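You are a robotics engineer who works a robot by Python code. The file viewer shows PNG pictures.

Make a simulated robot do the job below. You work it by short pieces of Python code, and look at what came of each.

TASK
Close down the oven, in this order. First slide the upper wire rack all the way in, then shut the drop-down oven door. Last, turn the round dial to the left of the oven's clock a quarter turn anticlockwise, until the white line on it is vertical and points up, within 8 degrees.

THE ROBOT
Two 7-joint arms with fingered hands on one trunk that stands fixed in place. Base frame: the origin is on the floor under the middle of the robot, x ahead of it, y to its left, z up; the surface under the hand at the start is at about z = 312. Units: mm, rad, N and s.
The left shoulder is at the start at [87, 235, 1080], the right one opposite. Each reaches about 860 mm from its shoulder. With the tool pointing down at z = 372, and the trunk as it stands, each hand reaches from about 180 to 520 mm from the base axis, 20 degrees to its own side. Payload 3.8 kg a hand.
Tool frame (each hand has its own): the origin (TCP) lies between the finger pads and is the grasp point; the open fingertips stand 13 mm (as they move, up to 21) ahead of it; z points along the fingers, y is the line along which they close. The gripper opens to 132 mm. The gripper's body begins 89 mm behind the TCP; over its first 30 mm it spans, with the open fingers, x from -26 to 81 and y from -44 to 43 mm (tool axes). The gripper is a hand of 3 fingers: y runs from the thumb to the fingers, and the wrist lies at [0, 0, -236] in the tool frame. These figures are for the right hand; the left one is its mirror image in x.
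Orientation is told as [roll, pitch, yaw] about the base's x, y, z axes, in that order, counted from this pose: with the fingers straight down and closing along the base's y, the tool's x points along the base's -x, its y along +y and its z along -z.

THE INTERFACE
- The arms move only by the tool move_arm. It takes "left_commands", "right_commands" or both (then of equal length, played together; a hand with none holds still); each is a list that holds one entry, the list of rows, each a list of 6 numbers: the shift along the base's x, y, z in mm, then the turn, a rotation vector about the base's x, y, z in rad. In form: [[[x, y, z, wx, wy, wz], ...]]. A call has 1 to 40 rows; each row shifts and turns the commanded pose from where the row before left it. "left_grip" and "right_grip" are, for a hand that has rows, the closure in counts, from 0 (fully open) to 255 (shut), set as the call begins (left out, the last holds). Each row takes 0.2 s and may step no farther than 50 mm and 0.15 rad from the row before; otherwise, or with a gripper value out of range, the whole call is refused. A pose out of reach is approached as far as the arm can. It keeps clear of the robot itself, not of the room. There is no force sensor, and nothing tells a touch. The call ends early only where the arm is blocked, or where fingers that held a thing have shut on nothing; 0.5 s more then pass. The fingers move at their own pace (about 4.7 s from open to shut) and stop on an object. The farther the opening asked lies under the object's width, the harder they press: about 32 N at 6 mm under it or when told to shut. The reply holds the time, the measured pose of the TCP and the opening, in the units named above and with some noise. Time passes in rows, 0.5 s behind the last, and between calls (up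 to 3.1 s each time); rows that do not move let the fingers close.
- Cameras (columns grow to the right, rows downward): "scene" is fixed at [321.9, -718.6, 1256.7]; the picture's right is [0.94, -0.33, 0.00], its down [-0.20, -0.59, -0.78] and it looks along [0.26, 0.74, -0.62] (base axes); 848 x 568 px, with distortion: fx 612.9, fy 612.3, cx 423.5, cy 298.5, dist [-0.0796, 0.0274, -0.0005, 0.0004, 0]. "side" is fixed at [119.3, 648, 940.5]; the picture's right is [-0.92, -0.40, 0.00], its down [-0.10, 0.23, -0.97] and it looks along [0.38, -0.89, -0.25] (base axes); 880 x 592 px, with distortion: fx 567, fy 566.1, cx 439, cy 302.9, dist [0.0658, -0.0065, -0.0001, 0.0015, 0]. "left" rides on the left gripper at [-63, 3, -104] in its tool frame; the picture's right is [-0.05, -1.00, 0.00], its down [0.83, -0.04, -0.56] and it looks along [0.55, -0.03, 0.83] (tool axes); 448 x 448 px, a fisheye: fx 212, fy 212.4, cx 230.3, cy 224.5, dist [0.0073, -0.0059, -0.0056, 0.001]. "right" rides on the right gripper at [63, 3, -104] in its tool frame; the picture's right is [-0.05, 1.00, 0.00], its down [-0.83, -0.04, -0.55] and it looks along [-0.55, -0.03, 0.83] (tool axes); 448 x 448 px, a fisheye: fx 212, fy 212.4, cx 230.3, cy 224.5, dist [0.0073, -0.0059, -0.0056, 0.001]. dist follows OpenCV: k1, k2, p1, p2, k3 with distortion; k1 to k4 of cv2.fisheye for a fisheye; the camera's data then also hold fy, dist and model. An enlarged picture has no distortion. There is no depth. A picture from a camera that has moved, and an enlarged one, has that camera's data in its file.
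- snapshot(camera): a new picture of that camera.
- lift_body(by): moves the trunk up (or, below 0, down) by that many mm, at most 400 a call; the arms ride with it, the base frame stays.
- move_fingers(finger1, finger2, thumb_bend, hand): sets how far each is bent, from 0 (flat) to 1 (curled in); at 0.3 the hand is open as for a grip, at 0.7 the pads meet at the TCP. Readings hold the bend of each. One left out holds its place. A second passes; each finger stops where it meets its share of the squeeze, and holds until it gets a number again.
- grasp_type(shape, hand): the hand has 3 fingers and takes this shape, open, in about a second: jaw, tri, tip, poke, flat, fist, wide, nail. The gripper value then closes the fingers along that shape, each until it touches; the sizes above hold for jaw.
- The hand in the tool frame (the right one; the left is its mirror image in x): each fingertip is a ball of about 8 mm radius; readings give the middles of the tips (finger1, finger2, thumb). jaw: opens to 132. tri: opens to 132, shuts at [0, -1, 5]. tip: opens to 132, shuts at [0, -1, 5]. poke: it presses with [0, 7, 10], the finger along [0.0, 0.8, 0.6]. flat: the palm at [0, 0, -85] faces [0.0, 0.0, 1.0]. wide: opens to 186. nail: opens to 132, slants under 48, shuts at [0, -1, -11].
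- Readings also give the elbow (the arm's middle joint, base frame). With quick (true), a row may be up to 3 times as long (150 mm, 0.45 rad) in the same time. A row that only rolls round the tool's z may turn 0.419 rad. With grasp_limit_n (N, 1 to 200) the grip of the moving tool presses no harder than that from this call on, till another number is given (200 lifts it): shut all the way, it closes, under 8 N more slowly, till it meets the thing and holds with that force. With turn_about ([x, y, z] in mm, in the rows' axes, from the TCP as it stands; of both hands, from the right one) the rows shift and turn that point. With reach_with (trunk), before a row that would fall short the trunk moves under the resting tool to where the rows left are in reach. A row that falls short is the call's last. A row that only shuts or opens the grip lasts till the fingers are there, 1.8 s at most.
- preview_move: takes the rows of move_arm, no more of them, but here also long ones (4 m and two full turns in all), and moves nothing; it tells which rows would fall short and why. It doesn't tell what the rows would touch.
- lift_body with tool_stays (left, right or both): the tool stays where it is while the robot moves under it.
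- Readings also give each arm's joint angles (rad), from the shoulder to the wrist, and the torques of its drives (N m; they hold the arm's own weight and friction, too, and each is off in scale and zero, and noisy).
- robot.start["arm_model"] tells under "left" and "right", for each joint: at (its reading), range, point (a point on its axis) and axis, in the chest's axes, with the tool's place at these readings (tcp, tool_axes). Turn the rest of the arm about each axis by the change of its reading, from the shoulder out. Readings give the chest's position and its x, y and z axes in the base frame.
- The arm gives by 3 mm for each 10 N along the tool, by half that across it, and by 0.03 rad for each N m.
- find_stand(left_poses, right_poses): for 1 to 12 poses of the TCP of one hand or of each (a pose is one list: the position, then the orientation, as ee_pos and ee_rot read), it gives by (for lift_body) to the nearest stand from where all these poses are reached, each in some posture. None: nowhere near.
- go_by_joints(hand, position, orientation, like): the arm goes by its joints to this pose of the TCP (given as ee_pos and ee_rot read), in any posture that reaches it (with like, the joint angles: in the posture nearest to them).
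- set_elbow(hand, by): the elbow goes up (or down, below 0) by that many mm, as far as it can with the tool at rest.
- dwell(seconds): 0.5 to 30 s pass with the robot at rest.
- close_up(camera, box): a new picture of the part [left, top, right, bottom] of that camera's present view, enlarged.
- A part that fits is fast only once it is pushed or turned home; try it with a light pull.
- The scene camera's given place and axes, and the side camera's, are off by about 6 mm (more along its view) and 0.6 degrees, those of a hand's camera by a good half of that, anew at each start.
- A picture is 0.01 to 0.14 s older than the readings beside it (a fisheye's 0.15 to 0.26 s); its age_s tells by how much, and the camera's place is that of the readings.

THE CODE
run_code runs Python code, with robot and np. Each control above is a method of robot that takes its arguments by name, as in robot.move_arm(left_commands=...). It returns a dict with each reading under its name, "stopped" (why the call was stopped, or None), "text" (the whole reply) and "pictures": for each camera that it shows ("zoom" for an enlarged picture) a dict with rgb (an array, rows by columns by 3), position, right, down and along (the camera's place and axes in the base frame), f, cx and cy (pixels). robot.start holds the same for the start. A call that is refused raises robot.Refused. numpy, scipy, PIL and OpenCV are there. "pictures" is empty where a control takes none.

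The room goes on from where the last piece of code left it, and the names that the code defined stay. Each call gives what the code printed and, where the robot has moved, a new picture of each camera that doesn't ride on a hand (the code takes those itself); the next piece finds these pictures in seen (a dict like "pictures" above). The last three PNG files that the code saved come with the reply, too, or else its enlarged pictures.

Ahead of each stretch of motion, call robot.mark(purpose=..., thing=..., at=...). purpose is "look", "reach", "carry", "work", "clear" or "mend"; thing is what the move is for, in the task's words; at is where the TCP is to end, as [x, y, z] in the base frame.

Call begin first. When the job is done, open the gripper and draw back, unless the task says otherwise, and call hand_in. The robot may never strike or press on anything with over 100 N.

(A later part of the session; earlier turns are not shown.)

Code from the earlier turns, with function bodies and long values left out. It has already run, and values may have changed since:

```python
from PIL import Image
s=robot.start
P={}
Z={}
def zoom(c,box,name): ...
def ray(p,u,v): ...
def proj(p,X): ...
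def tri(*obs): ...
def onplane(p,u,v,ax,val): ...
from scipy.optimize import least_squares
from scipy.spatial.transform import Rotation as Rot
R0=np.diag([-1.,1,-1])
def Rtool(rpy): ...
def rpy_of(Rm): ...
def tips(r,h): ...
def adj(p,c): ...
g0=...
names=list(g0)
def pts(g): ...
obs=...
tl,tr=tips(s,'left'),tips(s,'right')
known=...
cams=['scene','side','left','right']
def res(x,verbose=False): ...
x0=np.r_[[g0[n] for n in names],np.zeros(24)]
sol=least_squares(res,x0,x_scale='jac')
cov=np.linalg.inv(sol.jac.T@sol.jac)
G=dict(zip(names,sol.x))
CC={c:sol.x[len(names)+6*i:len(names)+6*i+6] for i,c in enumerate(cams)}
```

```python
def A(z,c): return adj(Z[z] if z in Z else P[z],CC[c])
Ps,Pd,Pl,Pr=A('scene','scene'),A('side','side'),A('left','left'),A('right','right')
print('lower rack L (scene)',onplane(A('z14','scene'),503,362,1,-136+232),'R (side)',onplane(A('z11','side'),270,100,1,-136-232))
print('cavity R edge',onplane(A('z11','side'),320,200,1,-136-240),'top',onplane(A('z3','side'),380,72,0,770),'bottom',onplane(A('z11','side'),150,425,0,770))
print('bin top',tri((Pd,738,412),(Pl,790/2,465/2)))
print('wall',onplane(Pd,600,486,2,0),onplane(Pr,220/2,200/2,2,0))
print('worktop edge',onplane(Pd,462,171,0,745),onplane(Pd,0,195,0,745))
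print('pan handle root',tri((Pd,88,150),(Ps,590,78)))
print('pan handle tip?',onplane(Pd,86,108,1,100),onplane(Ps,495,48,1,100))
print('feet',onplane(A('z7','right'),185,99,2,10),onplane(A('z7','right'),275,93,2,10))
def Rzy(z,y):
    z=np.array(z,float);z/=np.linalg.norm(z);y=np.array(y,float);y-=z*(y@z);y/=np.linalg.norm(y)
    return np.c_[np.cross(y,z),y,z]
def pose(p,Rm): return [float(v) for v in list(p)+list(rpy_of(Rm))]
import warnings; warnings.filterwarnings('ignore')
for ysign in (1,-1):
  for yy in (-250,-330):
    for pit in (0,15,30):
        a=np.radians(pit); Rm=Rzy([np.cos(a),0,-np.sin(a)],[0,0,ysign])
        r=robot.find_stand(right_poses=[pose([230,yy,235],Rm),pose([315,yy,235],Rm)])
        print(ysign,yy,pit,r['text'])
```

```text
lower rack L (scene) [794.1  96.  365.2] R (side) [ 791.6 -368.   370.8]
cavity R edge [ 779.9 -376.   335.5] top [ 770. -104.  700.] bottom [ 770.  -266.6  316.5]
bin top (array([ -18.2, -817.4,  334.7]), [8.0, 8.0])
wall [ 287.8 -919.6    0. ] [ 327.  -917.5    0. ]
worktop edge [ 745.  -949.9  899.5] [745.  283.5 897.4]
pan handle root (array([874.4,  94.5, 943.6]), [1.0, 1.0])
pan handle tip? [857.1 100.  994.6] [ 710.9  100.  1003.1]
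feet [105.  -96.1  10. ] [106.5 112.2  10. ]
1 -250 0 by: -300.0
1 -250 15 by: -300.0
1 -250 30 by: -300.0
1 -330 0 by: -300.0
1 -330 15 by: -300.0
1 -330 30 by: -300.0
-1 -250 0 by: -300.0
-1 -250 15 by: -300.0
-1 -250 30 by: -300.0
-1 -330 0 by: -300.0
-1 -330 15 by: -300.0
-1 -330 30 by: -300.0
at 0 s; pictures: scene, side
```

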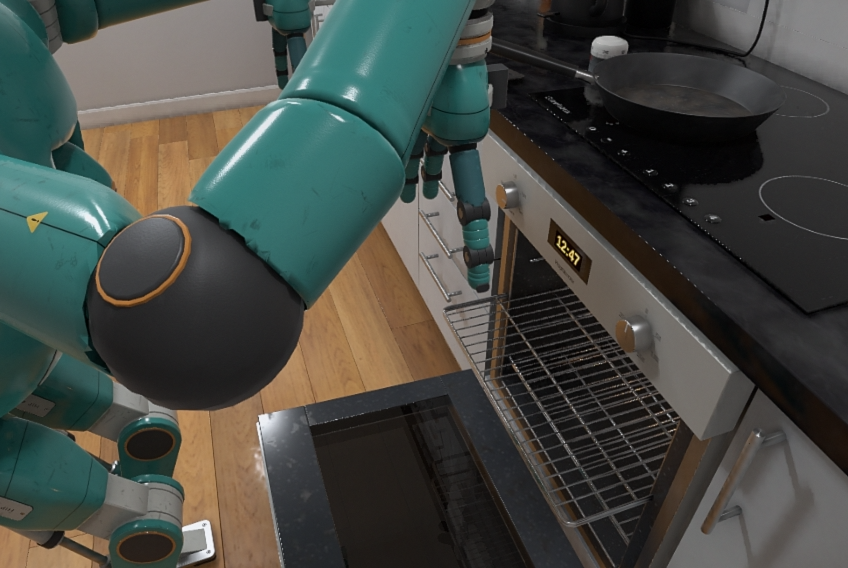

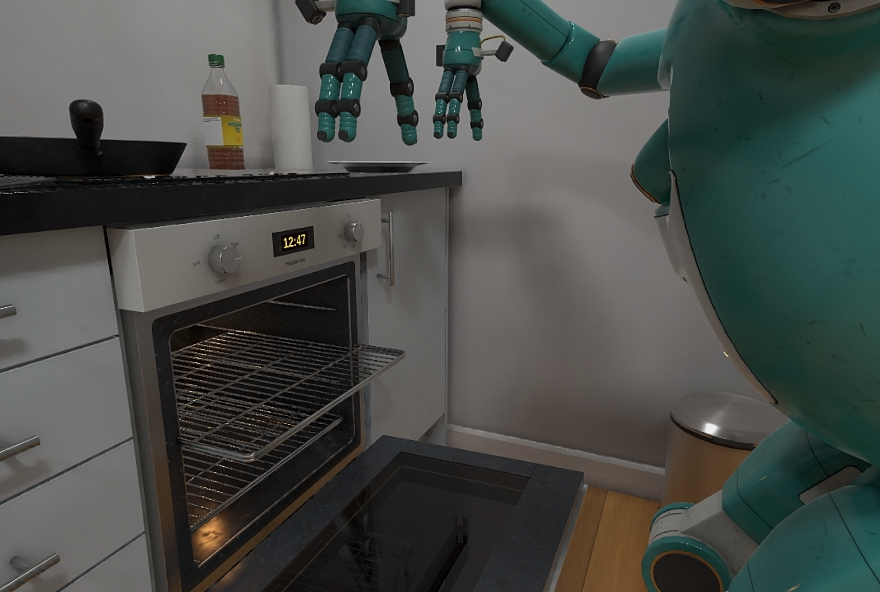

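```python
AM=s['arm_model']
def chest(r): return np.array(r['chest position']),np.array(r['chest axes']).T
def fk(h,q,ch):
    m=AM[h]; Rm=np.eye(3); t=np.zeros(3); ps=[];ax=[]
    for i in range(7):
        p=np.array(m['point'][i]);a=np.array(m['axis'][i]);a=a/np.linalg.norm(a)
        ps.append(Rm@p+t);ax.append(Rm@a)
        Ri=Rot.from_rotvec(a*(q[i]-m['at'][i])).as_matrix()
        t=t+Rm@(p-Ri@p);Rm=Rm@Ri
    tcp=Rm@np.array(m['tcp'])+t; T=Rm@np.array(m['tool_axes']).T
    c,Rc=ch
    return c+Rc@tcp,Rc@T,np.array([c+Rc@p for p in ps]),np.array([Rc@a for a in ax])
def jac(h,q,ch):
    p,T,ps,ax=fk(h,q,ch)
    return np.r_[np.cross(ax,p-ps).T,ax.T],p,T,ps
def ik(h,p,T,q0,ch,it=80):
    q=np.array(q0,float);rg=np.array(AM[h]['range'])
    for _ in range(it):
        J,pp,TT,ps=jac(h,q,ch); J=J.copy();J[:3]/=300
        e=np.r_[(p-pp)/300,Rot.from_matrix(T@TT.T).as_rotvec()]
        if np.linalg.norm(e)<1e-4: break
        free=np.ones(7,bool)
        for k in range(3):
            Jf=J*free; dq=Jf.T@np.linalg.solve(Jf@Jf.T+1e-3*np.eye(6),e)
            bad=((q<=rg[:,0]+.021)&(dq<0))|((q>=rg[:,1]-.021)&(dq>0))
            if not bad.any():break
            free&=~bad
        dq*=min(1,.2/max(1e-9,np.abs(dq).max()))
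        q=np.clip(q+dq,rg[:,0]+.02,rg[:,1]-.02)
    return q,np.linalg.norm(e),ps
ch0=chest(s)
for h in('left','right'):
    p,T,ps,ax=fk(h,s[h+'_joint angles'],ch0);print(p.round(),T.round(2),ps.round())
def Rdir(pitch,yaw,roll):
    # z: pitch down from horizontal, yaw to the left; roll 0: tool y to the left; roll + about tool z (clockwise seen from behind)
    return Rot.from_euler('z',np.radians(yaw)).as_matrix()@Rot.from_euler('y',np.radians(pitch-90)).as_matrix()@R0@Rot.from_euler('z',np.radians(roll)).as_matrix()
print(Rdir(0,0,90).round(2))
for h,yaw in(('left',-15),('right',15)):
  for roll in(-90,0,90):
    r=robot.find_stand(**{h+'_poses':[pose([600,-136,539],Rdir(20,yaw,roll)),pose([790,-136,539],Rdir(20,yaw,roll))]});print('rack',h,roll,r['text'])
for h in('left','right'):
  for roll in(-90,0,90,180):
    r=robot.find_stand(**{h+'_poses':[pose([630,34,797],Rdir(0,0,roll)),pose([712,34,797],Rdir(0,0,roll))]});print('dial',h,roll,r['text'])
```

```text
[426. 105. 964.] [[-1.  0.  0.]
 [ 0.  1.  0.]
 [-0.  0. -1.]] [[  58.  174. 1067.]
 [  87.  235. 1080.]
 [ 170.  285. 1080.]
 [ 377.  379. 1092.]
 [ 412.  294. 1130.]
 [ 426.  105. 1200.]
 [ 426.  105. 1145.]]
[ 488. -294.  979.] [[-1.  0.  0.]
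 [ 0.  1. -0.]
 [-0. -0. -1.]] [[  58. -174. 1067.]
 [  85. -237. 1075.]
 [ 142. -315. 1075.]
 [ 296. -483. 1086.]
 [ 372. -436. 1129.]
 [ 488. -294. 1215.]
 [ 488. -294. 1160.]]
[[-0.  0.  1.]
 [ 1.  0.  0.]
 [-0.  1. -0.]]
rack left -90 by: -300.0
rack left 0 by: -300.0
rack left 90 by: -300.0
rack right -90 by: -300.0
rack right 0 by: -300.0
rack right 90 by: -300.0
dial left -90 by: -100.0
dial left 0 by: -100.0
dial left 90 by: -100.0
dial left 180 by: -100.0
dial right -90 by: -300.0
dial right 0 by: 0.0
dial right 90 by: 0.0
dial right 180 by: 0.0
at 0 s; pictures: scene, side
```

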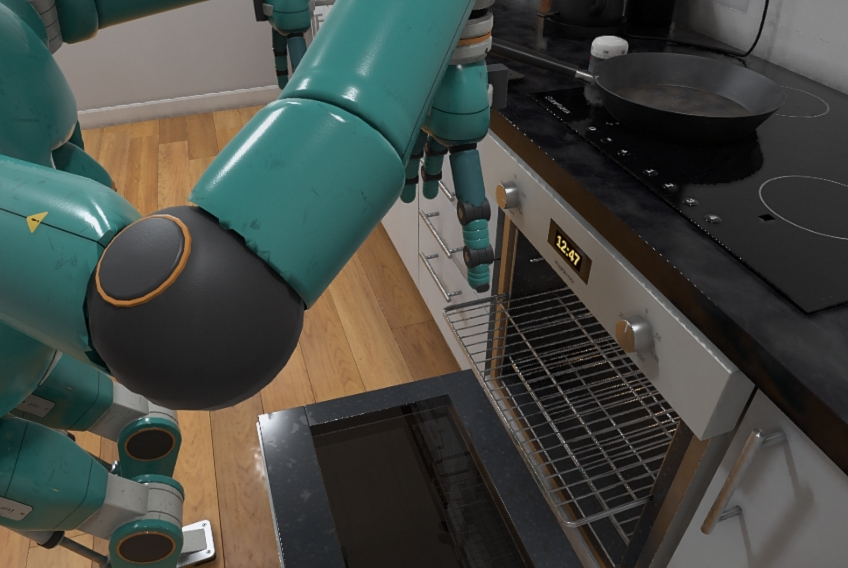

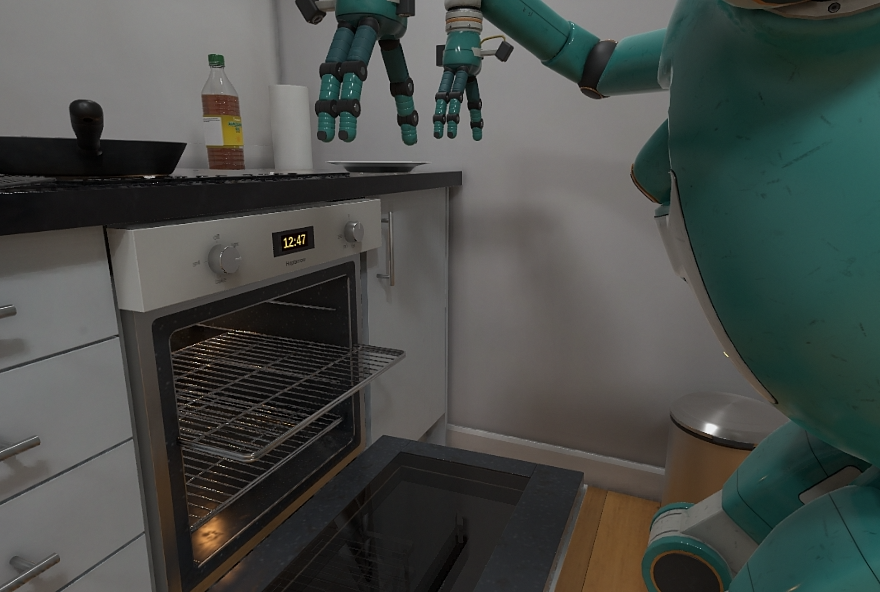

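```python
print('L knee',tri((Ps,150,435),(Pl,453/2,435/2)))
print('R knee',tri((Ps,147,525),(Pl,566/2,442/2)))
print('belly',onplane(Pd,670,230,1,0),onplane(Pd,635,170,1,0),onplane(Pd,780,410,1,0))
zoom('scene',[0,340,260,568],'z19')
zoom('side',[620,380,880,592],'z20')
zoom('side',[215,425,295,480],'z21')
```

```text
L knee (array([ 73.9, 101.3, 394.8]), [5.1, 5.1])
R knee (array([  79.7, -106.9,  418. ]), [0.9, 0.9])
belly [140.4   0.  864.2] [179.9   0.  924.6] [ 21.4   0.  685.1]
z19 (572, 848, 3) {'position': array([ 321.9, -718.6, 1256.7]), 'right': array([ 0.9449, -0.3274,  0.    ]), 'down': array([-0.2037, -0.5878, -0.783 ]), 'along': array([ 0.2563,  0.7398, -0.6221]), 'f': 1455.6, 'cx': 1102.9, 'cy': -99.5, 'age_s': 0.043}
z20 (587, 880, 3) {'position': array([119.3, 648. , 940.5]), 'right': array([-0.9182, -0.3961,  0.    ]), 'down': array([-0.0974,  0.2258, -0.9693]), 'along': array([ 0.384 , -0.89  , -0.2459]), 'f': 1593.7, 'cx': -383.6, 'cy': -209.3, 'age_s': 0.028}
z21 (587, 880, 3) {'position': array([119.3, 648. , 940.5]), 'right': array([-0.9182, -0.3961,  0.    ]), 'down': array([-0.0974,  0.2258, -0.9693]), 'along': array([ 0.384 , -0.89  , -0.2459]), 'f': 6069.4, 'cx': 2389.9, 'cy': -1294.6, 'age_s': 0.028}
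at 0 s; pictures: z19.png, z20.png, z21.png
```

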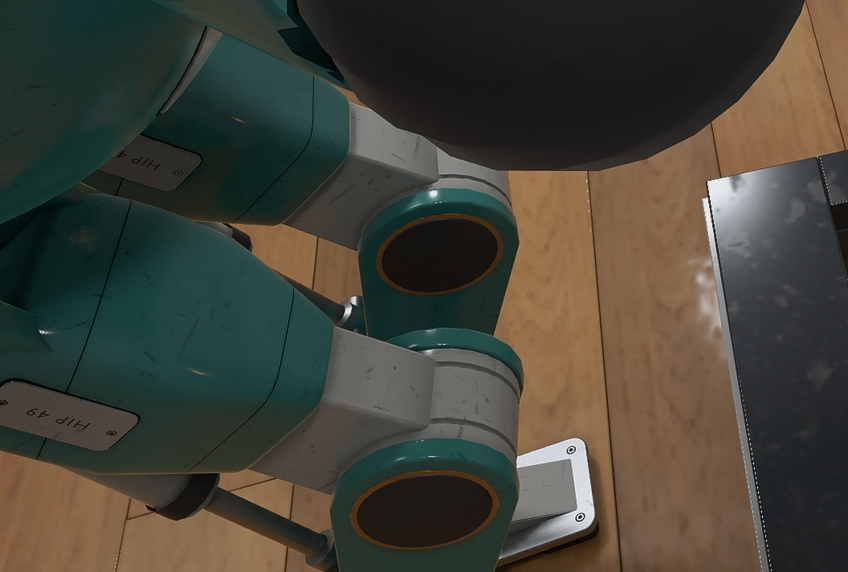

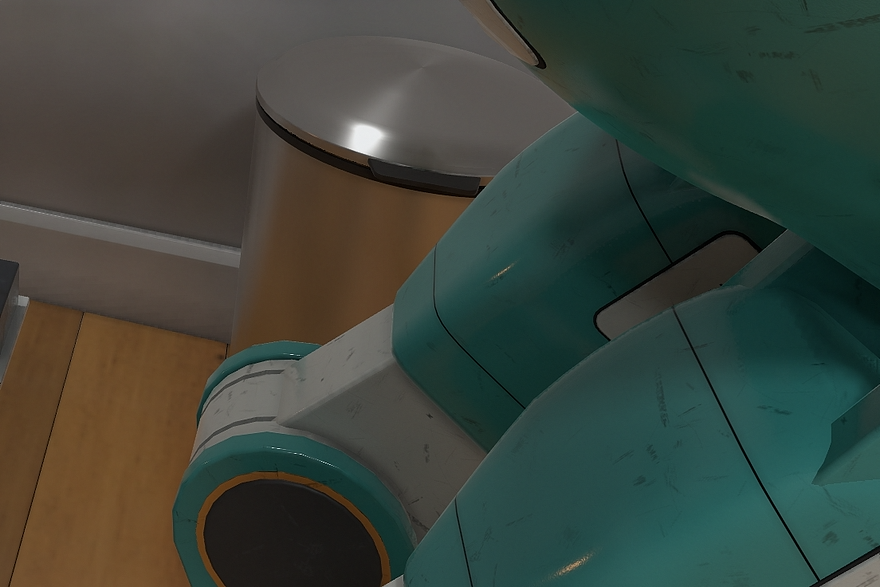

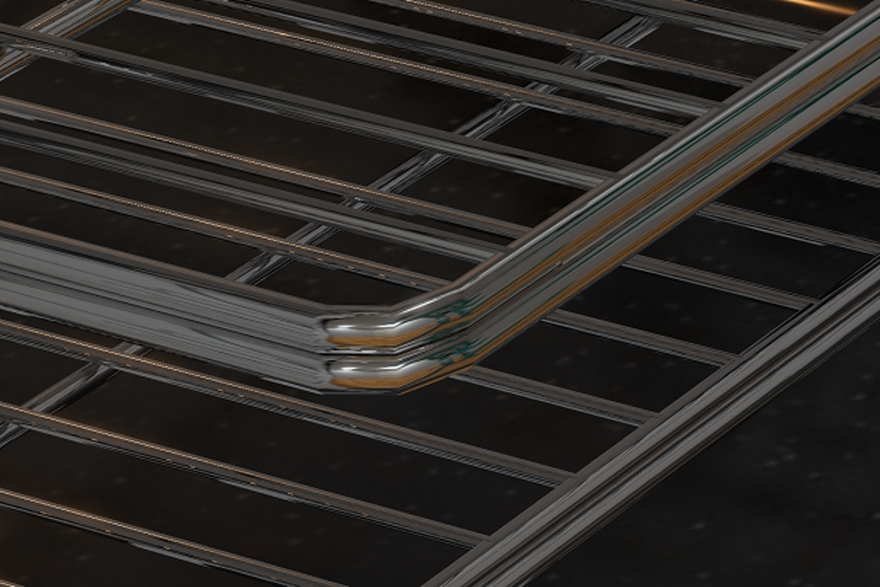

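```python
def show(r,hs=('left','right')):
    print('t',r['clock'],'stopped',r['stopped'])
    for h in hs:
        print(h,r[h+'_ee_pos'],r[h+'_ee_rot'],'w',r[h+'_grip_width'],'\n q',r[h+'_joint angles'],'\n tau',r[h+'_joint torques'],'elbow',r[h+'_elbow'],'\n tips',r[h+'_fingertips'],r[h+'_bend'])
    print('chest',r['chest position'],r['chest axes'][0],r['trunk travel left (down, up)'])
robot.mark(purpose='reach',thing='upper wire rack',at=[620,-150,536])
r=robot.lift_body(by=-165); show(r)
```

```text
t 3.2 stopped None
left [427.0, 105.1, 799.2] [0.0, 0.002, 0.0] w 132.2 
 q [1.955, 0.962, -0.733, 2.124, -1.381, 2.009, 0.052] 
 tau [14.63, 4.64, 6.71, 0.1, 0.3, -0.14, -0.03] elbow [414.3, 373.3, 904.2] 
 tips [[-12.0, 73.9, 5.4], [12.2, 73.7, 4.6], [0.2, -74.8, 3.2]] [0.3, 0.3, 0.3]
right [488.8, -292.9, 814.7] [0.0, -0.002, 0.001] w 132.1 
 q [1.684, 1.422, -0.497, 1.934, -1.408, 2.011, 2.529] 
 tau [11.6, 6.41, 7.17, -0.13, 0.06, 0.03, 0.18] elbow [315.5, -492.6, 919.6] 
 tips [[12.1, 73.8, 5.2], [-11.6, 74.2, 4.3], [-0.4, -75.5, 4.1]] [0.3, 0.3, 0.3]
chest [72.2, 1.1, 917.7] [0.793, 0.0, -0.6093] [-211.0, 270.0]
at 3 s; pictures: scene, side
```

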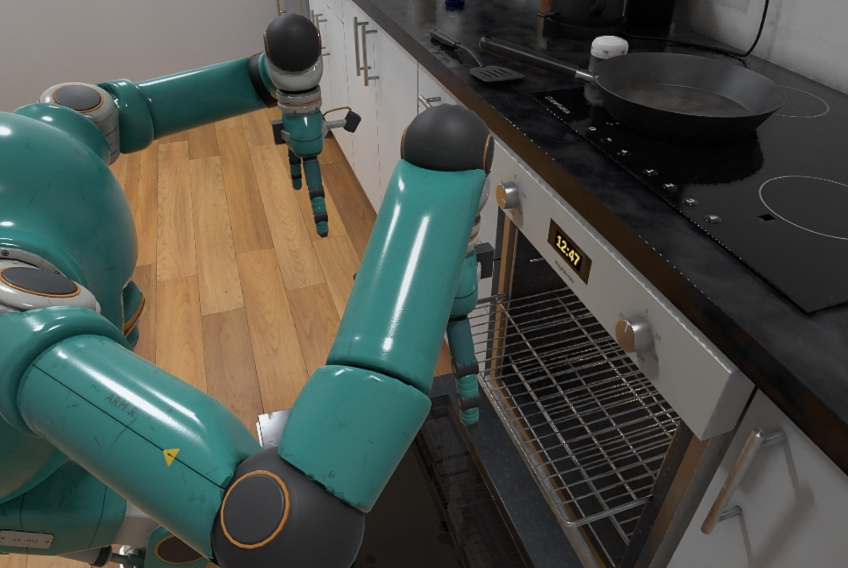

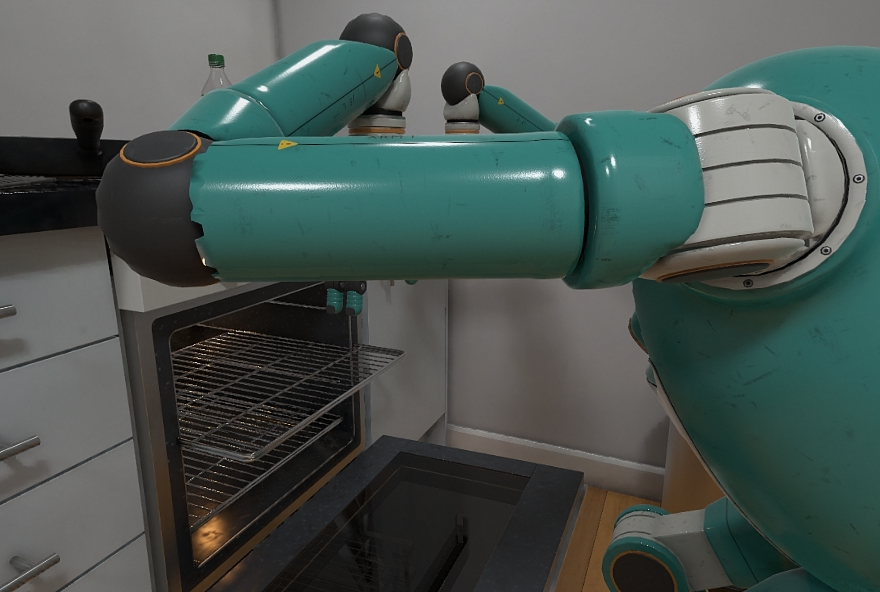

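```python
def snap(c,name=None,sc=2):
    rr=robot.snapshot(camera=c);p=rr['pictures'][c]
    if name:
        Z[name]=p
        im=Image.fromarray(p['rgb']); 
        if c in('left','right'): im=im.resize((448*sc,448*sc),Image.LANCZOS)
        im.save(name+'.png')
    return p
snap('left','l1');snap('right','r1')
print(onplane(Pd,685,580,1,-65),onplane(Pd,643,580,1,-65),onplane(Pd,603,570,1,-65))
print(onplane(Ps,147,549,1,-150),onplane(Ps,178,549,1,-150))
```

```text
[ 86.  -65.  409.4] [134.7 -65.  391.5] [185.3 -65.  388.9]
[  80.8 -150.   418.9] [ 120.5 -150.   397.4]
at 3 s; pictures: l1.png, r1.png
```

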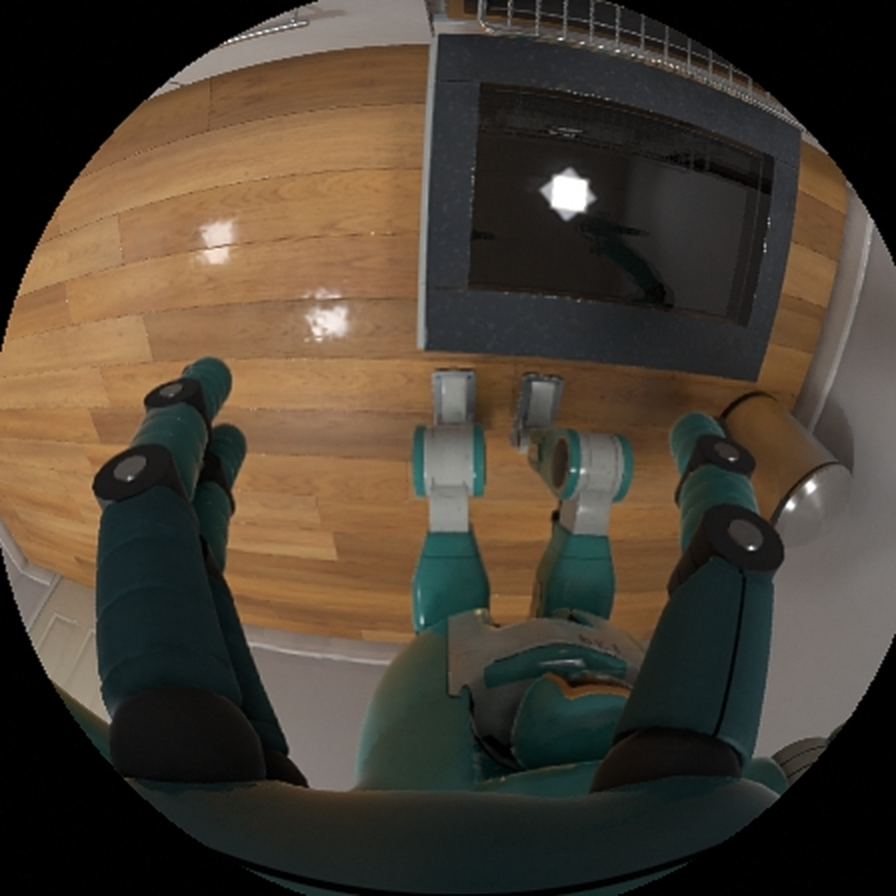

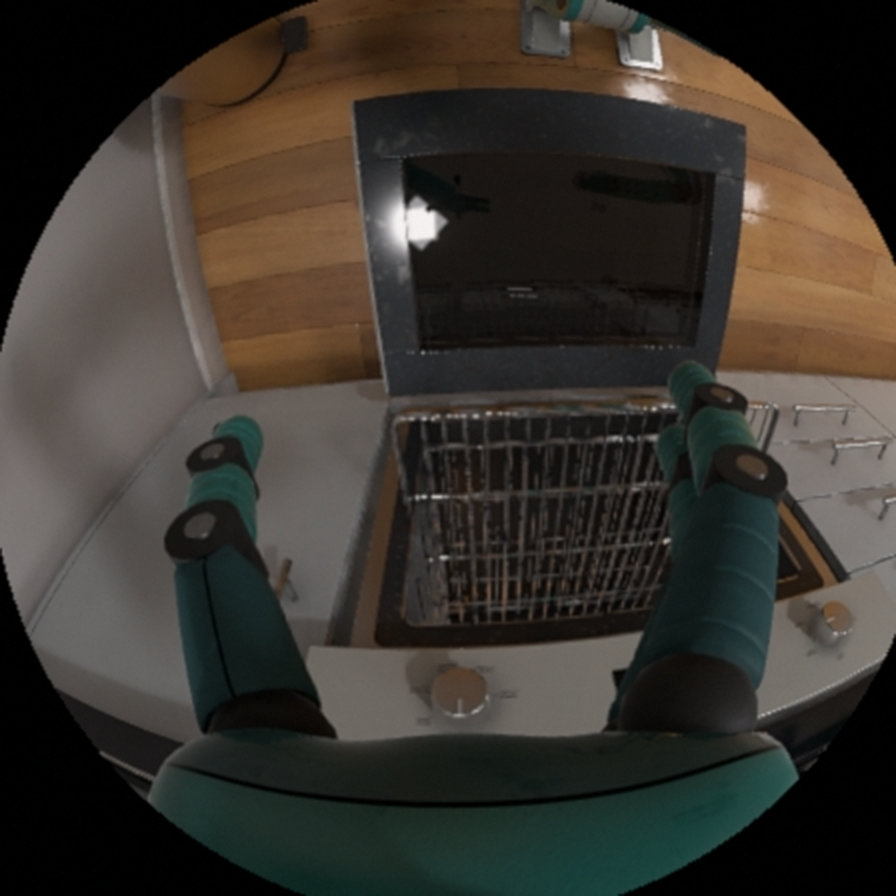

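```python
cur=r
def chest_at(d): # d = total lowering
    f=d/165; a=np.radians(26.6+10.9*f)
    return np.array([40.4+31.8*f,0,1075.7-158*f]),Rot.from_euler('y',a).as_matrix()
def interp(p0,T0,p1,T1,n):
    w=Rot.from_matrix(T1@T0.T).as_rotvec()
    return [(np.array(p0)+(np.array(p1)-np.array(p0))*k/n,Rot.from_rotvec(w*k/n).as_matrix()@T0) for k in range(1,n+1)]
def now(r,h): return np.array(r[h+'_ee_pos'],float),Rtool(r[h+'_ee_rot'])
def sim(h,q,p,T,wps,ch,pr=True):
    for p1,T1 in wps:
        mx=0
        for pp,TT in interp(p,T,p1,T1,15):
            q,e,ps=ik(h,pp,TT,q,ch);mx=max(mx,e)
        p,T=np.array(p1),T1
        if pr:print(np.round(p1),q.round(2),round(mx,3),'elbow',ps[3].round(),'wrist',ps[5].round())
    return q
H=np.array([733.5,272.])
def doorpt(deg,along,out): # deg open; along from hinge, out of the hinge plane
    a=np.radians(deg); return H[0]-along*np.sin(a)-out*np.cos(a), H[1]+along*np.cos(a)-out*np.sin(a)
for D in (310,):
  for roll in(-90,90):
    print('D',D,'roll',roll)
    p,T=now(cur,'right')
    q=sim('right',cur['right_joint angles'],p,T,[([600,-170,536+D-165],Rdir(15,0,roll))],chest(cur))
    w=[([600,-170,536],Rdir(15,0,roll)),([785,-170,536],Rdir(15,0,roll)),([500,-300,520],Rdir(15,0,roll)),([260,-330,440],Rdir(15,0,roll)),([220,-330,250],Rdir(10,0,roll)),([310,-330,235],Rdir(5,0,roll))]
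    for dg in(66,44,22,0):
        x,z=doorpt(dg,425,55); w.append(([x,-330,z],Rdir(5+(88-dg)*.4,0,roll)))
    sim('right',q,w[0][0],w[0][1],w,chest_at(D))
p,T=now(cur,'left')
q=sim('left',cur['left_joint angles'],p,T,[([620,60,830],Rdir(0,0,45))],chest(cur))
sim('left',q,[620,60,830],Rdir(0,0,45),[([620,60,830],Rdir(0,0,45)),([712,34,797],Rdir(0,0,45)),([712,34,797],Rdir(0,0,-45))],chest_at(310))
```

```text
D 310 roll -90
[ 600 -170  681] [ 2.57  0.64 -2.55  2.24 -2.84  1.62  2.75] 0.127 elbow [ 428. -246. 1023.] wrist [ 372. -126.  754.]
[ 600 -170  536] [ 2.71  0.67 -2.55  2.32 -2.84  1.74  2.75] 0.131 elbow [ 459. -250.  867.] wrist [ 371. -124.  610.]
[ 785 -170  536] [ 2.69  0.72 -2.55  1.67 -2.84  1.08  2.54] 0.144 elbow [ 459. -264.  863.] wrist [ 565. -132.  617.]
[ 500 -300  520] [ 2.54  0.81 -2.55  2.49 -2.84  1.99  2.77] 0.385 elbow [ 461. -303.  820.] wrist [ 314. -166.  598.]
[ 260 -330  440] [ 2.14  0.71 -2.55  2.49 -2.84  1.99  2.91] 0.783 elbow [ 454. -300.  692.] wrist [ 227. -183.  535.]
[ 220 -330  250] [ 1.33  0.27 -2.55  1.28 -2.84  1.99  2.98] 0.802 elbow [ 270. -243.  464.] wrist [  96. -165.  234.]
[ 310 -330  235] [ 1.44  0.29 -2.55  1.24 -2.84  1.99  2.98] 0.708 elbow [ 304. -240.  482.] wrist [ 165. -164.  228.]
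[ 323. -330.  395.] [ 2.12  0.68 -2.55  2.39 -2.84  1.99  2.98] 0.676 elbow [ 453. -291.  683.] wrist [ 239. -178.  509.]
[ 399. -330.  540.] [ 2.39  0.78 -2.55  2.49 -2.84  1.99  2.98] 0.659 elbow [ 464. -302.  773.] wrist [ 285. -173.  571.]
[ 523. -330.  645.] [ 2.95  2.29 -2.18  2.49 -2.4   0.89  1.05] 0.598 elbow [ 130. -554.  780.] wrist [ 361. -365.  775.]
[ 678. -330.  697.] [ 2.95  1.78 -2.05  2.05 -2.07  0.93  1.07] 0.122 elbow [ 267. -519.  868.] wrist [ 498. -330.  849.]
D 310 roll 90
[ 600 -170  681] [ 0.64  0.06  0.21  2.24 -2.84  0.89  2.98] 0.233 elbow [ 117. -242.  578.] wrist [ 374. -250.  730.]
[ 600 -170  536] [ 0.72  0.07  0.23  2.33 -2.84  0.89  2.98] 0.232 elbow [ 116. -241.  434.] wrist [ 374. -250.  586.]
[ 785 -170  536] [ 1.22  0.23  0.25  1.66 -2.84  0.72  2.98] 0.233 elbow [ 286. -250.  472.] wrist [ 564. -242.  583.]
[ 500 -300  520] [ 0.36  0.08  0.35  2.49 -2.79  0.72  2.98] 0.211 elbow [   0. -268.  460.] wrist [ 277. -304.  569.]
[ 260 -330  440] [-0.57  0.33  0.03  2.34 -2.65 -0.38  2.98] 0.061 elbow [-192. -338.  700.] wrist [  32. -330.  501.]
[ 220 -330  250] [-0.13  0.38 -0.22  1.47 -2.65 -0.95  2.98] 0.0 elbow [-118. -357.  570.] wrist [ -13. -330.  291.]
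[ 310 -330  235] [ 0.08  0.38 -0.19  1.38 -2.63 -0.91  2.98] 0.0 elbow [ -65. -356.  519.] wrist [  75. -330.  256.]
[ 323. -330.  395.] [-0.31  0.33  0.04  2.22 -2.47 -0.27  2.79] 0.0 elbow [-155. -347.  616.] wrist [  93. -330.  451.]
[ 399. -330.  540.] [-0.13  0.38  0.45  2.49 -2.35  0.35  2.98] 0.223 elbow [-114. -374.  576.] wrist [ 184. -382.  565.]
[ 523. -330.  645.] [ 1.21  0.35  0.76  2.49 -2.68  1.99  2.98] 0.273 elbow [ 289. -302.  480.] wrist [ 359. -361.  765.]
[ 678. -330.  697.] [ 1.57  0.51  0.55  2.01 -2.84  1.99  2.98] 0.12 elbow [ 390. -309.  567.] wrist [ 496. -356.  843.]
[620  60 830] [ 2.74  0.62 -2.35  2.21 -2.84  1.74  0.22] 0.0 elbow [ 406.  228. 1076.] wrist [384.  60. 830.]
[620  60 830] [ 2.94  1.01 -1.87  2.34 -2.74  1.74 -0.35] 0.0 elbow [407. 335. 946.] wrist [384.  60. 830.]
[712  34 797] [ 2.84  0.89 -1.96  2.   -2.84  1.51 -0.32] 0.0 elbow [431. 302. 922.] wrist [476.  34. 797.]
[712  34 797] [ 2.84  0.89 -1.96  2.   -2.84  1.51  1.25] 0.0 elbow [431. 302. 922.] wrist [476.  34. 797.]
at 3 s; pictures: none, as the robot has not moved
```

```python
def wrap(a): return (a+np.pi)%(2*np.pi)-np.pi
def swivel(h,ps):
    S,E,W=ps[1],ps[3],ps[5];u=(W-S)/np.linalg.norm(W-S)
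    sg=-1 if h=='right' else 1
    o=np.array([0,sg,0.]);o-=u*(o@u);o/=np.linalg.norm(o); d=np.cross(o,u)*sg
    e=E-S; return np.degrees(np.arctan2(e@o,e@d))  # 0 down/back, 90 out
def iks(h,p,T,sw,ch):
    def f(q):
        pp,TT,ps,ax=fk(h,q,ch)
        return np.r_[(pp-p)/300,Rot.from_matrix(T@TT.T).as_rotvec(),wrap(np.radians(swivel(h,ps)-sw))]
    best=None
    for q7 in (0,2.5):
        so=least_squares(f,[.6,.7,0,1.9,0,-.8,q7],method='lm')
        if best is None or so.cost<best.cost: best=so
        if best.cost<1e-8:break
    q=wrap(best.x)
    q2=q.copy();q2[4]=wrap(q[4]+np.pi);q2[5]=-q[5];q2[6]=wrap(q[6]+np.pi)
    if q[5]>0:q,q2=q2,q
    return q,q2,best.cost
def margin(h,q):
    rg=np.array(AM[h]['range']);return min((q-rg[:,0]).min(),(rg[:,1]-q).min())
np.set_printoptions(suppress=True,linewidth=200)
ch=chest_at(280)
w=[([600,-170,536],Rdir(15,0,-90)),([785,-170,536],Rdir(15,0,-90)),([400,-340,480],Rdir(10,0,-90)),([220,-340,400],Rdir(10,0,-90)),([220,-340,250],Rdir(5,0,-90)),([310,-340,235],Rdir(0,0,-90))]
for dg,pt in((66,0),(44,0),(22,5),(0,10)):
    x,z=doorpt(dg,425,55); w.append(([x,-340,z],Rdir(pt,0,-90)))
for p,T in w:
    for sw in(20,50,80):
        q,q2,c=iks('right',np.array(p),T,sw,ch)
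        print(np.round(p),sw,q.round(2),round(margin('right',q),2),q2[4:].round(2),round(margin('right',q2),2),round(c,4),fk('right',q,ch)[2][3].round())
for p,T in [([620,60,820],Rdir(0,0,0)),([712,34,797],Rdir(0,0,0))]:
  for chh in (chest(cur),ch):
    for sw in(20,50,80):
        q,q2,c=iks('left',np.array(p),T,sw,chh)
        print(np.round(p),sw,q.round(2),round(margin('left',q),2),q2[4:].round(2),round(margin('left',q2),2),round(c,4),fk('left',q,chh)[2][3].round())
```

```text
[ 600 -170  536] 20 [ 0.71  0.26 -0.17  2.25 -0.41 -0.93 -2.63] 0.27 [2.73 0.93 0.51] 0.13 0.0 [ 130. -289.  467.]
[ 600 -170  536] 50 [ 0.85  0.69 -0.46  2.25 -0.48 -1.15 -2.12] 0.26 [2.66 1.15 1.02] 0.21 0.0 [ 198. -399.  515.]
[ 600 -170  536] 80 [ 1.17  1.05 -0.91  2.27 -0.45 -1.37 -1.66] 0.24 [2.69 1.37 1.48] 0.17 0.0 [ 286. -456.  606.]
[ 785 -170  536] 20 [ 1.2   0.32 -0.07  1.61 -0.28 -0.76 -2.61] 0.39 [2.86 0.76 0.53] 0.0 0.0 [ 290. -271.  508.]
[ 785 -170  536] 50 [ 1.29  0.67 -0.47  1.62 -0.29 -0.87 -2.09] 0.9 [2.85 0.87 1.05] 0.01 0.0 [ 326. -356.  558.]
[ 785 -170  536] 80 [ 1.55  0.95 -0.99  1.63 -0.24 -0.98 -1.61] 0.88 [2.91 0.98 1.53] -0.04 0.0 [ 373. -401.  644.]
[ 400 -340  480] 20 [-0.17  0.46  0.1   2.34 -1.31 -0.21 -1.4 ] 0.18 [1.83 0.21 1.75] 0.18 0.0 [-114. -388.  609.]
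[ 400 -340  480] 50 [-0.16  0.92 -0.15  2.34 -1.38 -0.69 -1.14] 0.17 [1.76 0.69 2.  ] 0.17 0.0 [ -44. -497.  663.]
[ 400 -340  480] 80 [ 0.07  1.36 -0.57  2.35 -1.3  -1.18 -1.  ] 0.16 [1.84 1.18 2.14] 0.16 0.0 [  79. -554.  710.]
[ 220 -340  400] 20 [-0.46  0.46 -0.14  1.98 -2.57 -0.76 -0.23] 0.29 [0.57 0.76 2.91] 0.09 0.0 [-170. -376.  693.]
[ 220 -340  400] 50 [-0.33  0.86 -0.51  1.99 -2.07 -1.09 -0.62] 0.53 [1.07 1.09 2.52] 0.48 0.0 [ -94. -476.  695.]
[ 220 -340  400] 80 [ 0.05  1.17 -1.09  2.   -1.77 -1.53 -0.78] 0.48 [1.37 1.53 2.36] 0.48 0.0 [  22. -529.  670.]
[ 220 -340  250] 20 [-0.01  0.34 -0.2   1.19 -2.73 -1.13 -0.06] 0.13 [0.41 1.13 3.08] -0.08 0.0 [ -91. -344.  560.]
[ 220 -340  250] 50 [ 0.1   0.6  -0.67  1.2  -2.22 -1.33 -0.31] 0.65 [0.92 1.33 2.83] 0.17 0.0 [ -45. -407.  560.]
[ 220 -340  250] 80 [ 0.34  0.77 -1.2   1.21 -1.78 -1.61 -0.44] 0.4 [1.36 1.61 2.7 ] 0.3 0.0 [  27. -441.  549.]
[ 310 -340  235] 20 [ 0.21  0.33 -0.16  1.06 -2.74 -1.12 -0.03] 0.12 [0.4  1.12 3.11] -0.11 0.0 [ -30. -338.  516.]
[ 310 -340  235] 50 [ 0.3   0.56 -0.63  1.06 -2.21 -1.29 -0.26] 0.65 [0.93 1.29 2.88] 0.12 0.0 [  10. -393.  522.]
[ 310 -340  235] 80 [ 0.5   0.72 -1.17  1.07 -1.75 -1.55 -0.38] 0.46 [1.39 1.55 2.77] 0.24 0.0 [  73. -422.  523.]
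[ 323. -340.  395.] 20 [-0.17  0.42 -0.08  1.88 -2.57 -0.71 -0.23] 0.29 [0.57 0.71 2.91] 0.09 0.0 [-122. -373.  607.]
[ 323. -340.  395.] 50 [-0.07  0.82 -0.45  1.89 -2.04 -1.04 -0.61] 0.62 [1.11 1.04 2.53] 0.47 0.0 [ -51. -469.  626.]
[ 323. -340.  395.] 80 [ 0.26  1.13 -1.    1.9  -1.71 -1.47 -0.75] 0.54 [1.43 1.47 2.39] 0.54 0.0 [  61. -520.  632.]
[ 399. -340.  540.] 20 [-0.2   0.46  0.13  2.4  -1.85 -0.28 -0.87] 0.11 [1.3  0.28 2.27] 0.11 0.0 [-122. -390.  619.]
[ 399. -340.  540.] 50 [-0.21  0.93 -0.11  2.4  -1.57 -0.78 -1.  ] 0.11 [1.57 0.78 2.14] 0.11 0.0 [ -50. -500.  677.]
[ 399. -340.  540.] 80 [ 3.13  2.37  2.53  2.32 -1.56 -1.35 -0.88] -0.17 [1.59 1.35 2.27] -0.17 0.0 [  96. -544.  748.]
[ 523. -340.  645.] 20 [ 0.37  0.48  0.42  2.57  0.24 -0.75 -2.8 ] -0.05 [-2.9   0.75  0.34] -0.05 0.0 [  36. -394.  514.]
[ 523. -340.  645.] 50 [ 0.2   0.94  0.29  2.56 -0.24 -0.74 -2.03] -0.04 [2.91 0.74 1.11] -0.04 0.0 [  44. -505.  613.]
[ 523. -340.  645.] 80 [ 0.03  1.41  0.21  2.55 -0.57 -0.95 -1.4 ] -0.03 [2.58 0.95 1.75] -0.03 0.0 [ 101. -562.  738.]
[ 678. -340.  697.] 20 [ 1.    0.6   0.37  2.19  0.33 -1.1  -2.94] 0.07 [-2.82  1.1   0.21] 0.05 0.0 [ 244. -382.  521.]
[ 678. -340.  697.] 50 [ 0.87  1.03  0.16  2.18  0.25 -0.95 -2.4 ] 0.33 [-2.89  0.95  0.74] -0.03 0.0 [ 224. -488.  603.]
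[ 678. -340.  697.] 80 [ 0.85  1.47 -0.1   2.18  0.1  -0.87 -1.8 ] 0.33 [-3.05  0.87  1.34] -0.18 0.0 [ 226. -542.  726.]
[620  60 820] 20 [ 1.03  0.11 -0.39  2.18 -0.69 -1.14  2.13] 0.33 [ 2.45  1.14 -1.02] 0.33 0.0 [239. 214. 608.]
[620  60 820] 50 [ 1.24  0.5  -0.67  2.19 -0.59 -1.43  2.52] 0.32 [ 2.55  1.43 -0.62] 0.31 0.0 [318. 307. 664.]
[620  60 820] 80 [ 1.58  0.79 -1.07  2.21 -0.41 -1.67  2.94] 0.06 [ 2.73  1.67 -0.2 ] 0.13 0.0 [385. 355. 771.]
[620  60 820] 20 [ 1.5   0.25 -0.4   2.31 -0.53 -1.58  2.05] 0.21 [ 2.62  1.58 -1.1 ] 0.21 0.0 [362. 209. 562.]
[620  60 820] 50 [ 1.73  0.65 -0.69  2.32 -0.31 -1.79  2.49] 0.19 [ 2.84  1.79 -0.65] 0.03 0.0 [420. 302. 648.]
[620  60 820] 80 [ 2.19  0.76  1.97 -1.96  3.11 -1.67  3.  ] -1.99 [-0.03  1.67 -0.15] -1.99 0.0 [443. 350. 777.]
[712  34 797] 20 [ 1.19  0.1  -0.31  1.8  -0.7  -0.95  2.27] 0.5 [ 2.44  0.95 -0.87] 0.42 0.0 [284. 196. 634.]
[712  34 797] 50 [ 1.36  0.44 -0.66  1.81 -0.58 -1.21  2.65] 0.35 [ 2.56  1.21 -0.49] 0.3 0.0 [347. 279. 685.]
[712  34 797] 80 [ 1.66  0.7  -1.09  1.82 -0.39 -1.41  3.04] -0.04 [ 2.75  1.41 -0.1 ] 0.11 0.0 [401. 323. 779.]
[712  34 797] 20 [ 1.54  0.21 -0.33  1.96 -0.52 -1.29  2.14] 0.56 [ 2.62  1.29 -1.  ] 0.24 0.0 [368. 196. 570.]
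[712  34 797] 50 [ 1.73  0.58 -0.67  1.97 -0.33 -1.48  2.55] 0.45 [ 2.81  1.48 -0.59] 0.05 0.0 [420. 283. 642.]
[712  34 797] 80 [ 2.06  0.85 -1.12  1.98 -0.1  -1.58  2.99] 0.01 [ 3.04  1.58 -0.15] -0.18 0.0 [448. 329. 755.]
at 3 s; pictures: none, as the robot has not moved
```

```python
def rows_from(p,T,poses):
    out=[]
    for p1,T1 in poses:
        out.append([float(v) for v in np.r_[np.array(p1)-p,Rot.from_matrix(T1@T.T).as_rotvec()]]);p,T=np.array(p1,float),T1
    return out
print('dome',onplane(Ps,138,255,1,0),onplane(Ps,145,305,1,0),onplane(Pd,630,325,1,30))
for h,p1,T1 in(('left',[600,100,820],Rdir(0,0,80)),('right',[600,-170,650],Rdir(10,0,-90))):
    p,T=now(cur,h)
    pr=robot.preview_move(**{h+'_commands':[rows_from(p,T,interp(p,T,p1,T1,20))]})
    print(pr.keys());print(pr['text'])
    q,q2,c=iks(h,np.array(p1),T1,35,chest(cur));print(q.round(2))
    q0=np.array(cur[h+'_joint angles'])
    for t in np.linspace(0,1,9):
        pp,TT,ps,_=fk(h,q0+(q-q0)*t,chest(cur));print(pp.round(),ps[5].round(),ps[3].round())
```

```text
dome [183.3   0.  827.9] [170.4   0.  748.9] [168.2  30.  765.8]
dict_keys(['stopped', 'text', 'every row is in reach', 'left fingertips at the last pose, as now bent (base frame)', 'pictures'])
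every row is in reach
left fingertips at the last pose, as now bent (base frame): [[604.0, 100.0, 894.0], [604.0, 124.0, 889.0], [603.0, 86.0, 745.0]]
[ 1.03  0.38 -0.47  2.32 -0.59 -1.29  0.89]
[427. 106. 799.] [ 427.  107. 1035.] [412. 375. 904.]
[371.   2. 793.] [ 426.   99. 1002.] [412. 364. 864.]
[323. -77. 840.] [423.  94. 969.] [407. 354. 824.]
[ 311. -120.  919.] [417.  90. 939.] [395. 345. 784.]
[ 347. -123.  996.] [409.  89. 911.] [378. 336. 745.]
[ 423.  -89. 1038.] [399.  90. 885.] [355. 326. 708.]
[ 513.  -32. 1020.] [388.  92. 862.] [327. 317. 675.]
[582.  36. 941.] [376.  95. 840.] [294. 307. 645.]
[600. 100. 820.] [364. 100. 820.] [258. 296. 621.]
dict_keys(['stopped', 'text', 'right hand would fall short', 'right fingertips at the last pose, as now bent (base frame)', 'pictures'])
right hand would fall short: row 18, 19, 20 (row 18: joint 3, 5 at its end (1 is at the shoulder); short by 11.0 mm and 0.105 rad; another posture of the arm reaches the last pose; with reach_with the robot looks for a place from which the rows are in reach)
right fingertips at the last pose, as now bent (base frame): [[593.0, -183.0, 576.0], [593.0, -159.0, 576.0], [618.0, -172.0, 723.0]]
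[ 0.66  0.45 -0.33  2.15 -0.56 -0.9  -2.28]
[ 489. -292.  814.] [ 489. -292. 1050.] [ 311. -494.  919.]
[ 491. -176.  775.] [ 500. -269.  992.] [ 325. -481.  875.]
[480. -74. 777.] [ 501. -249.  935.] [ 327. -467.  827.]
[478.  -5. 811.] [ 493. -230.  880.] [ 319. -451.  778.]
[501.  20. 850.] [ 477. -214.  830.] [ 301. -434.  730.]
[546.   2. 867.] [ 455. -200.  786.] [ 272. -416.  687.]
[595. -48. 839.] [ 428. -188.  748.] [ 235. -395.  649.]
[ 621. -112.  761.] [ 398. -178.  716.] [ 192. -371.  619.]
[ 600. -170.  650.] [ 367. -170.  691.] [ 144. -346.  598.]
at 3 s; pictures: scene, side
```

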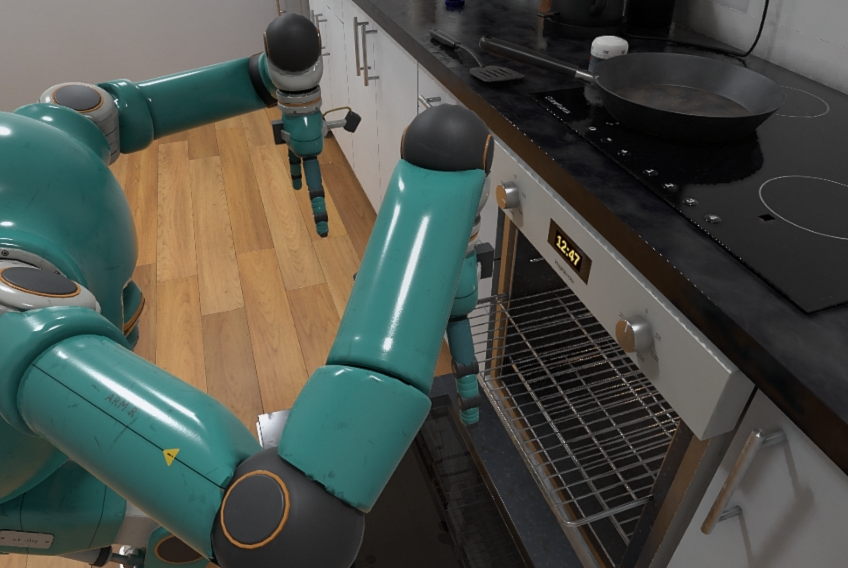

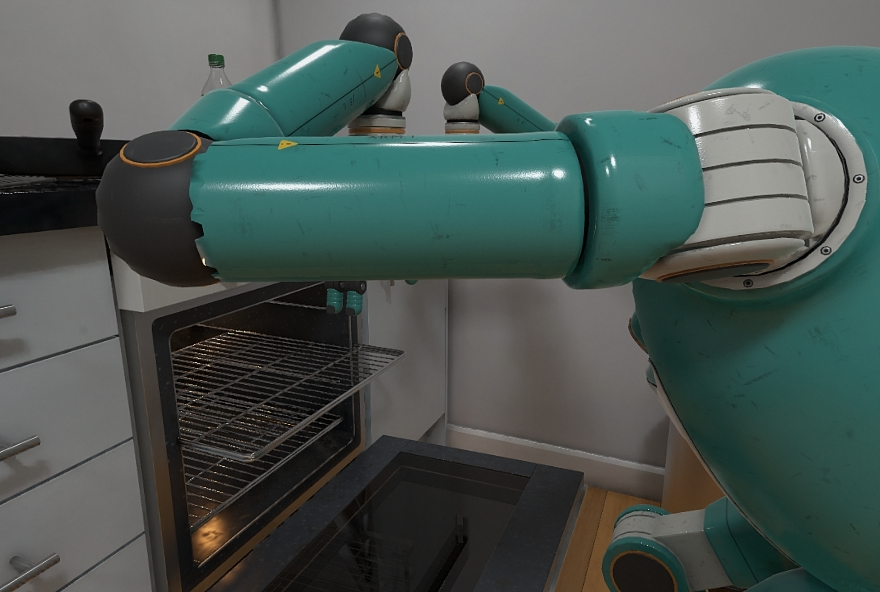

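```python
def design(h,r,p1,T1,sw1,n):
    ch=chest(r);q0=np.array(r[h+'_joint angles']);p0,T0=now(r,h);p1=np.array(p1,float)
    q1,_,c=iks(h,p1,T1,sw1,ch); sw0=swivel(h,fk(h,q0,ch)[2])
    out=[];qs=[];q=q0.copy()
    for k in range(1,n+1):
        t=k/n; q[4:]=q0[4:]+(q1[4:]-q0[4:])*t; p=p0+(p1-p0)*t; sw=sw0+(sw1-sw0)*t
        def f(x):
            pp,TT,ps,_=fk(h,np.r_[x,q[4:]],ch);return np.r_[(pp-p)/300,np.radians(swivel(h,ps)-sw)]
        q[:4]=least_squares(f,q[:4]).x
        pp,TT,ps,_=fk(h,q,ch);out.append((p,Rot.from_matrix(TT).as_matrix()));qs.append((q.copy(),ps))
    out[-1]=(p1,T1)
    return out,qs
Track=Rdir(10,0,90)
path,qs=design('right',cur,[590,-140,543],Track,50,22)
rows=rows_from(*now(cur,'right'),path)
for (q,ps),row in list(zip(qs,rows))[::2]: print(q.round(2),ps[3].round(),ps[5].round(),round(np.linalg.norm(row[3:]),3))
print(robot.preview_move(right_commands=[rows+[[200,0,-7,0,0,0]]])['text'])
# test of the branch: only the wanted one can roll on by -180 deg
print(robot.preview_move(right_commands=[rows+[[0,0,0,-1.4,0,0],[0,0,0,-1.4,0,0]]])['text'])
```

```text
[ 1.48  1.44 -0.31  1.95 -1.39  1.88  2.48] [ 290. -508.  899.] [ 482. -323. 1035.] 0.164
[ 1.11  1.42 -0.    1.96 -1.35  1.62  2.37] [ 250. -527.  860.] [ 471. -372.  989.] 0.143
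[ 0.83  1.37  0.15  1.97 -1.3   1.36  2.27] [ 213. -535.  826.] [ 460. -403.  932.] 0.122
[ 0.65  1.3   0.18  1.98 -1.26  1.09  2.16] [ 182. -537.  800.] [ 446. -417.  871.] 0.106
[ 0.55  1.24  0.12  1.99 -1.22  0.83  2.06] [ 158. -534.  778.] [ 431. -416.  811.] 0.097
[ 0.49  1.17  0.02  2.   -1.18  0.57  1.96] [ 142. -527.  757.] [ 413. -402.  754.] 0.094
[ 0.48  1.1  -0.11  2.01 -1.14  0.31  1.85] [ 132. -515.  732.] [ 394. -375.  701.] 0.096
[ 0.49  1.   -0.25  2.01 -1.09  0.05  1.75] [ 126. -495.  703.] [ 376. -337.  655.] 0.1
[ 0.53  0.88 -0.38  1.99 -1.05 -0.21  1.64] [ 126. -466.  671.] [ 360. -288.  619.] 0.104
[ 0.58  0.73 -0.49  1.96 -1.01 -0.48  1.54] [ 130. -428.  639.] [ 351. -231.  596.] 0.106
[ 0.65  0.58 -0.57  1.9  -0.97 -0.74  1.44] [ 142. -382.  613.] [ 352. -171.  585.] 0.108
every row is in reach
right fingertips at the last pose, as now bent (base frame): [[808.0, -129.0, 607.0], [808.0, -153.0, 607.0], [781.0, -141.0, 460.0]]
every row is in reach
right fingertips at the last pose, as now bent (base frame): [[608.0, -128.0, 470.0], [608.0, -106.0, 478.0], [581.0, -166.0, 612.0]]
at 3 s; pictures: scene, side
```

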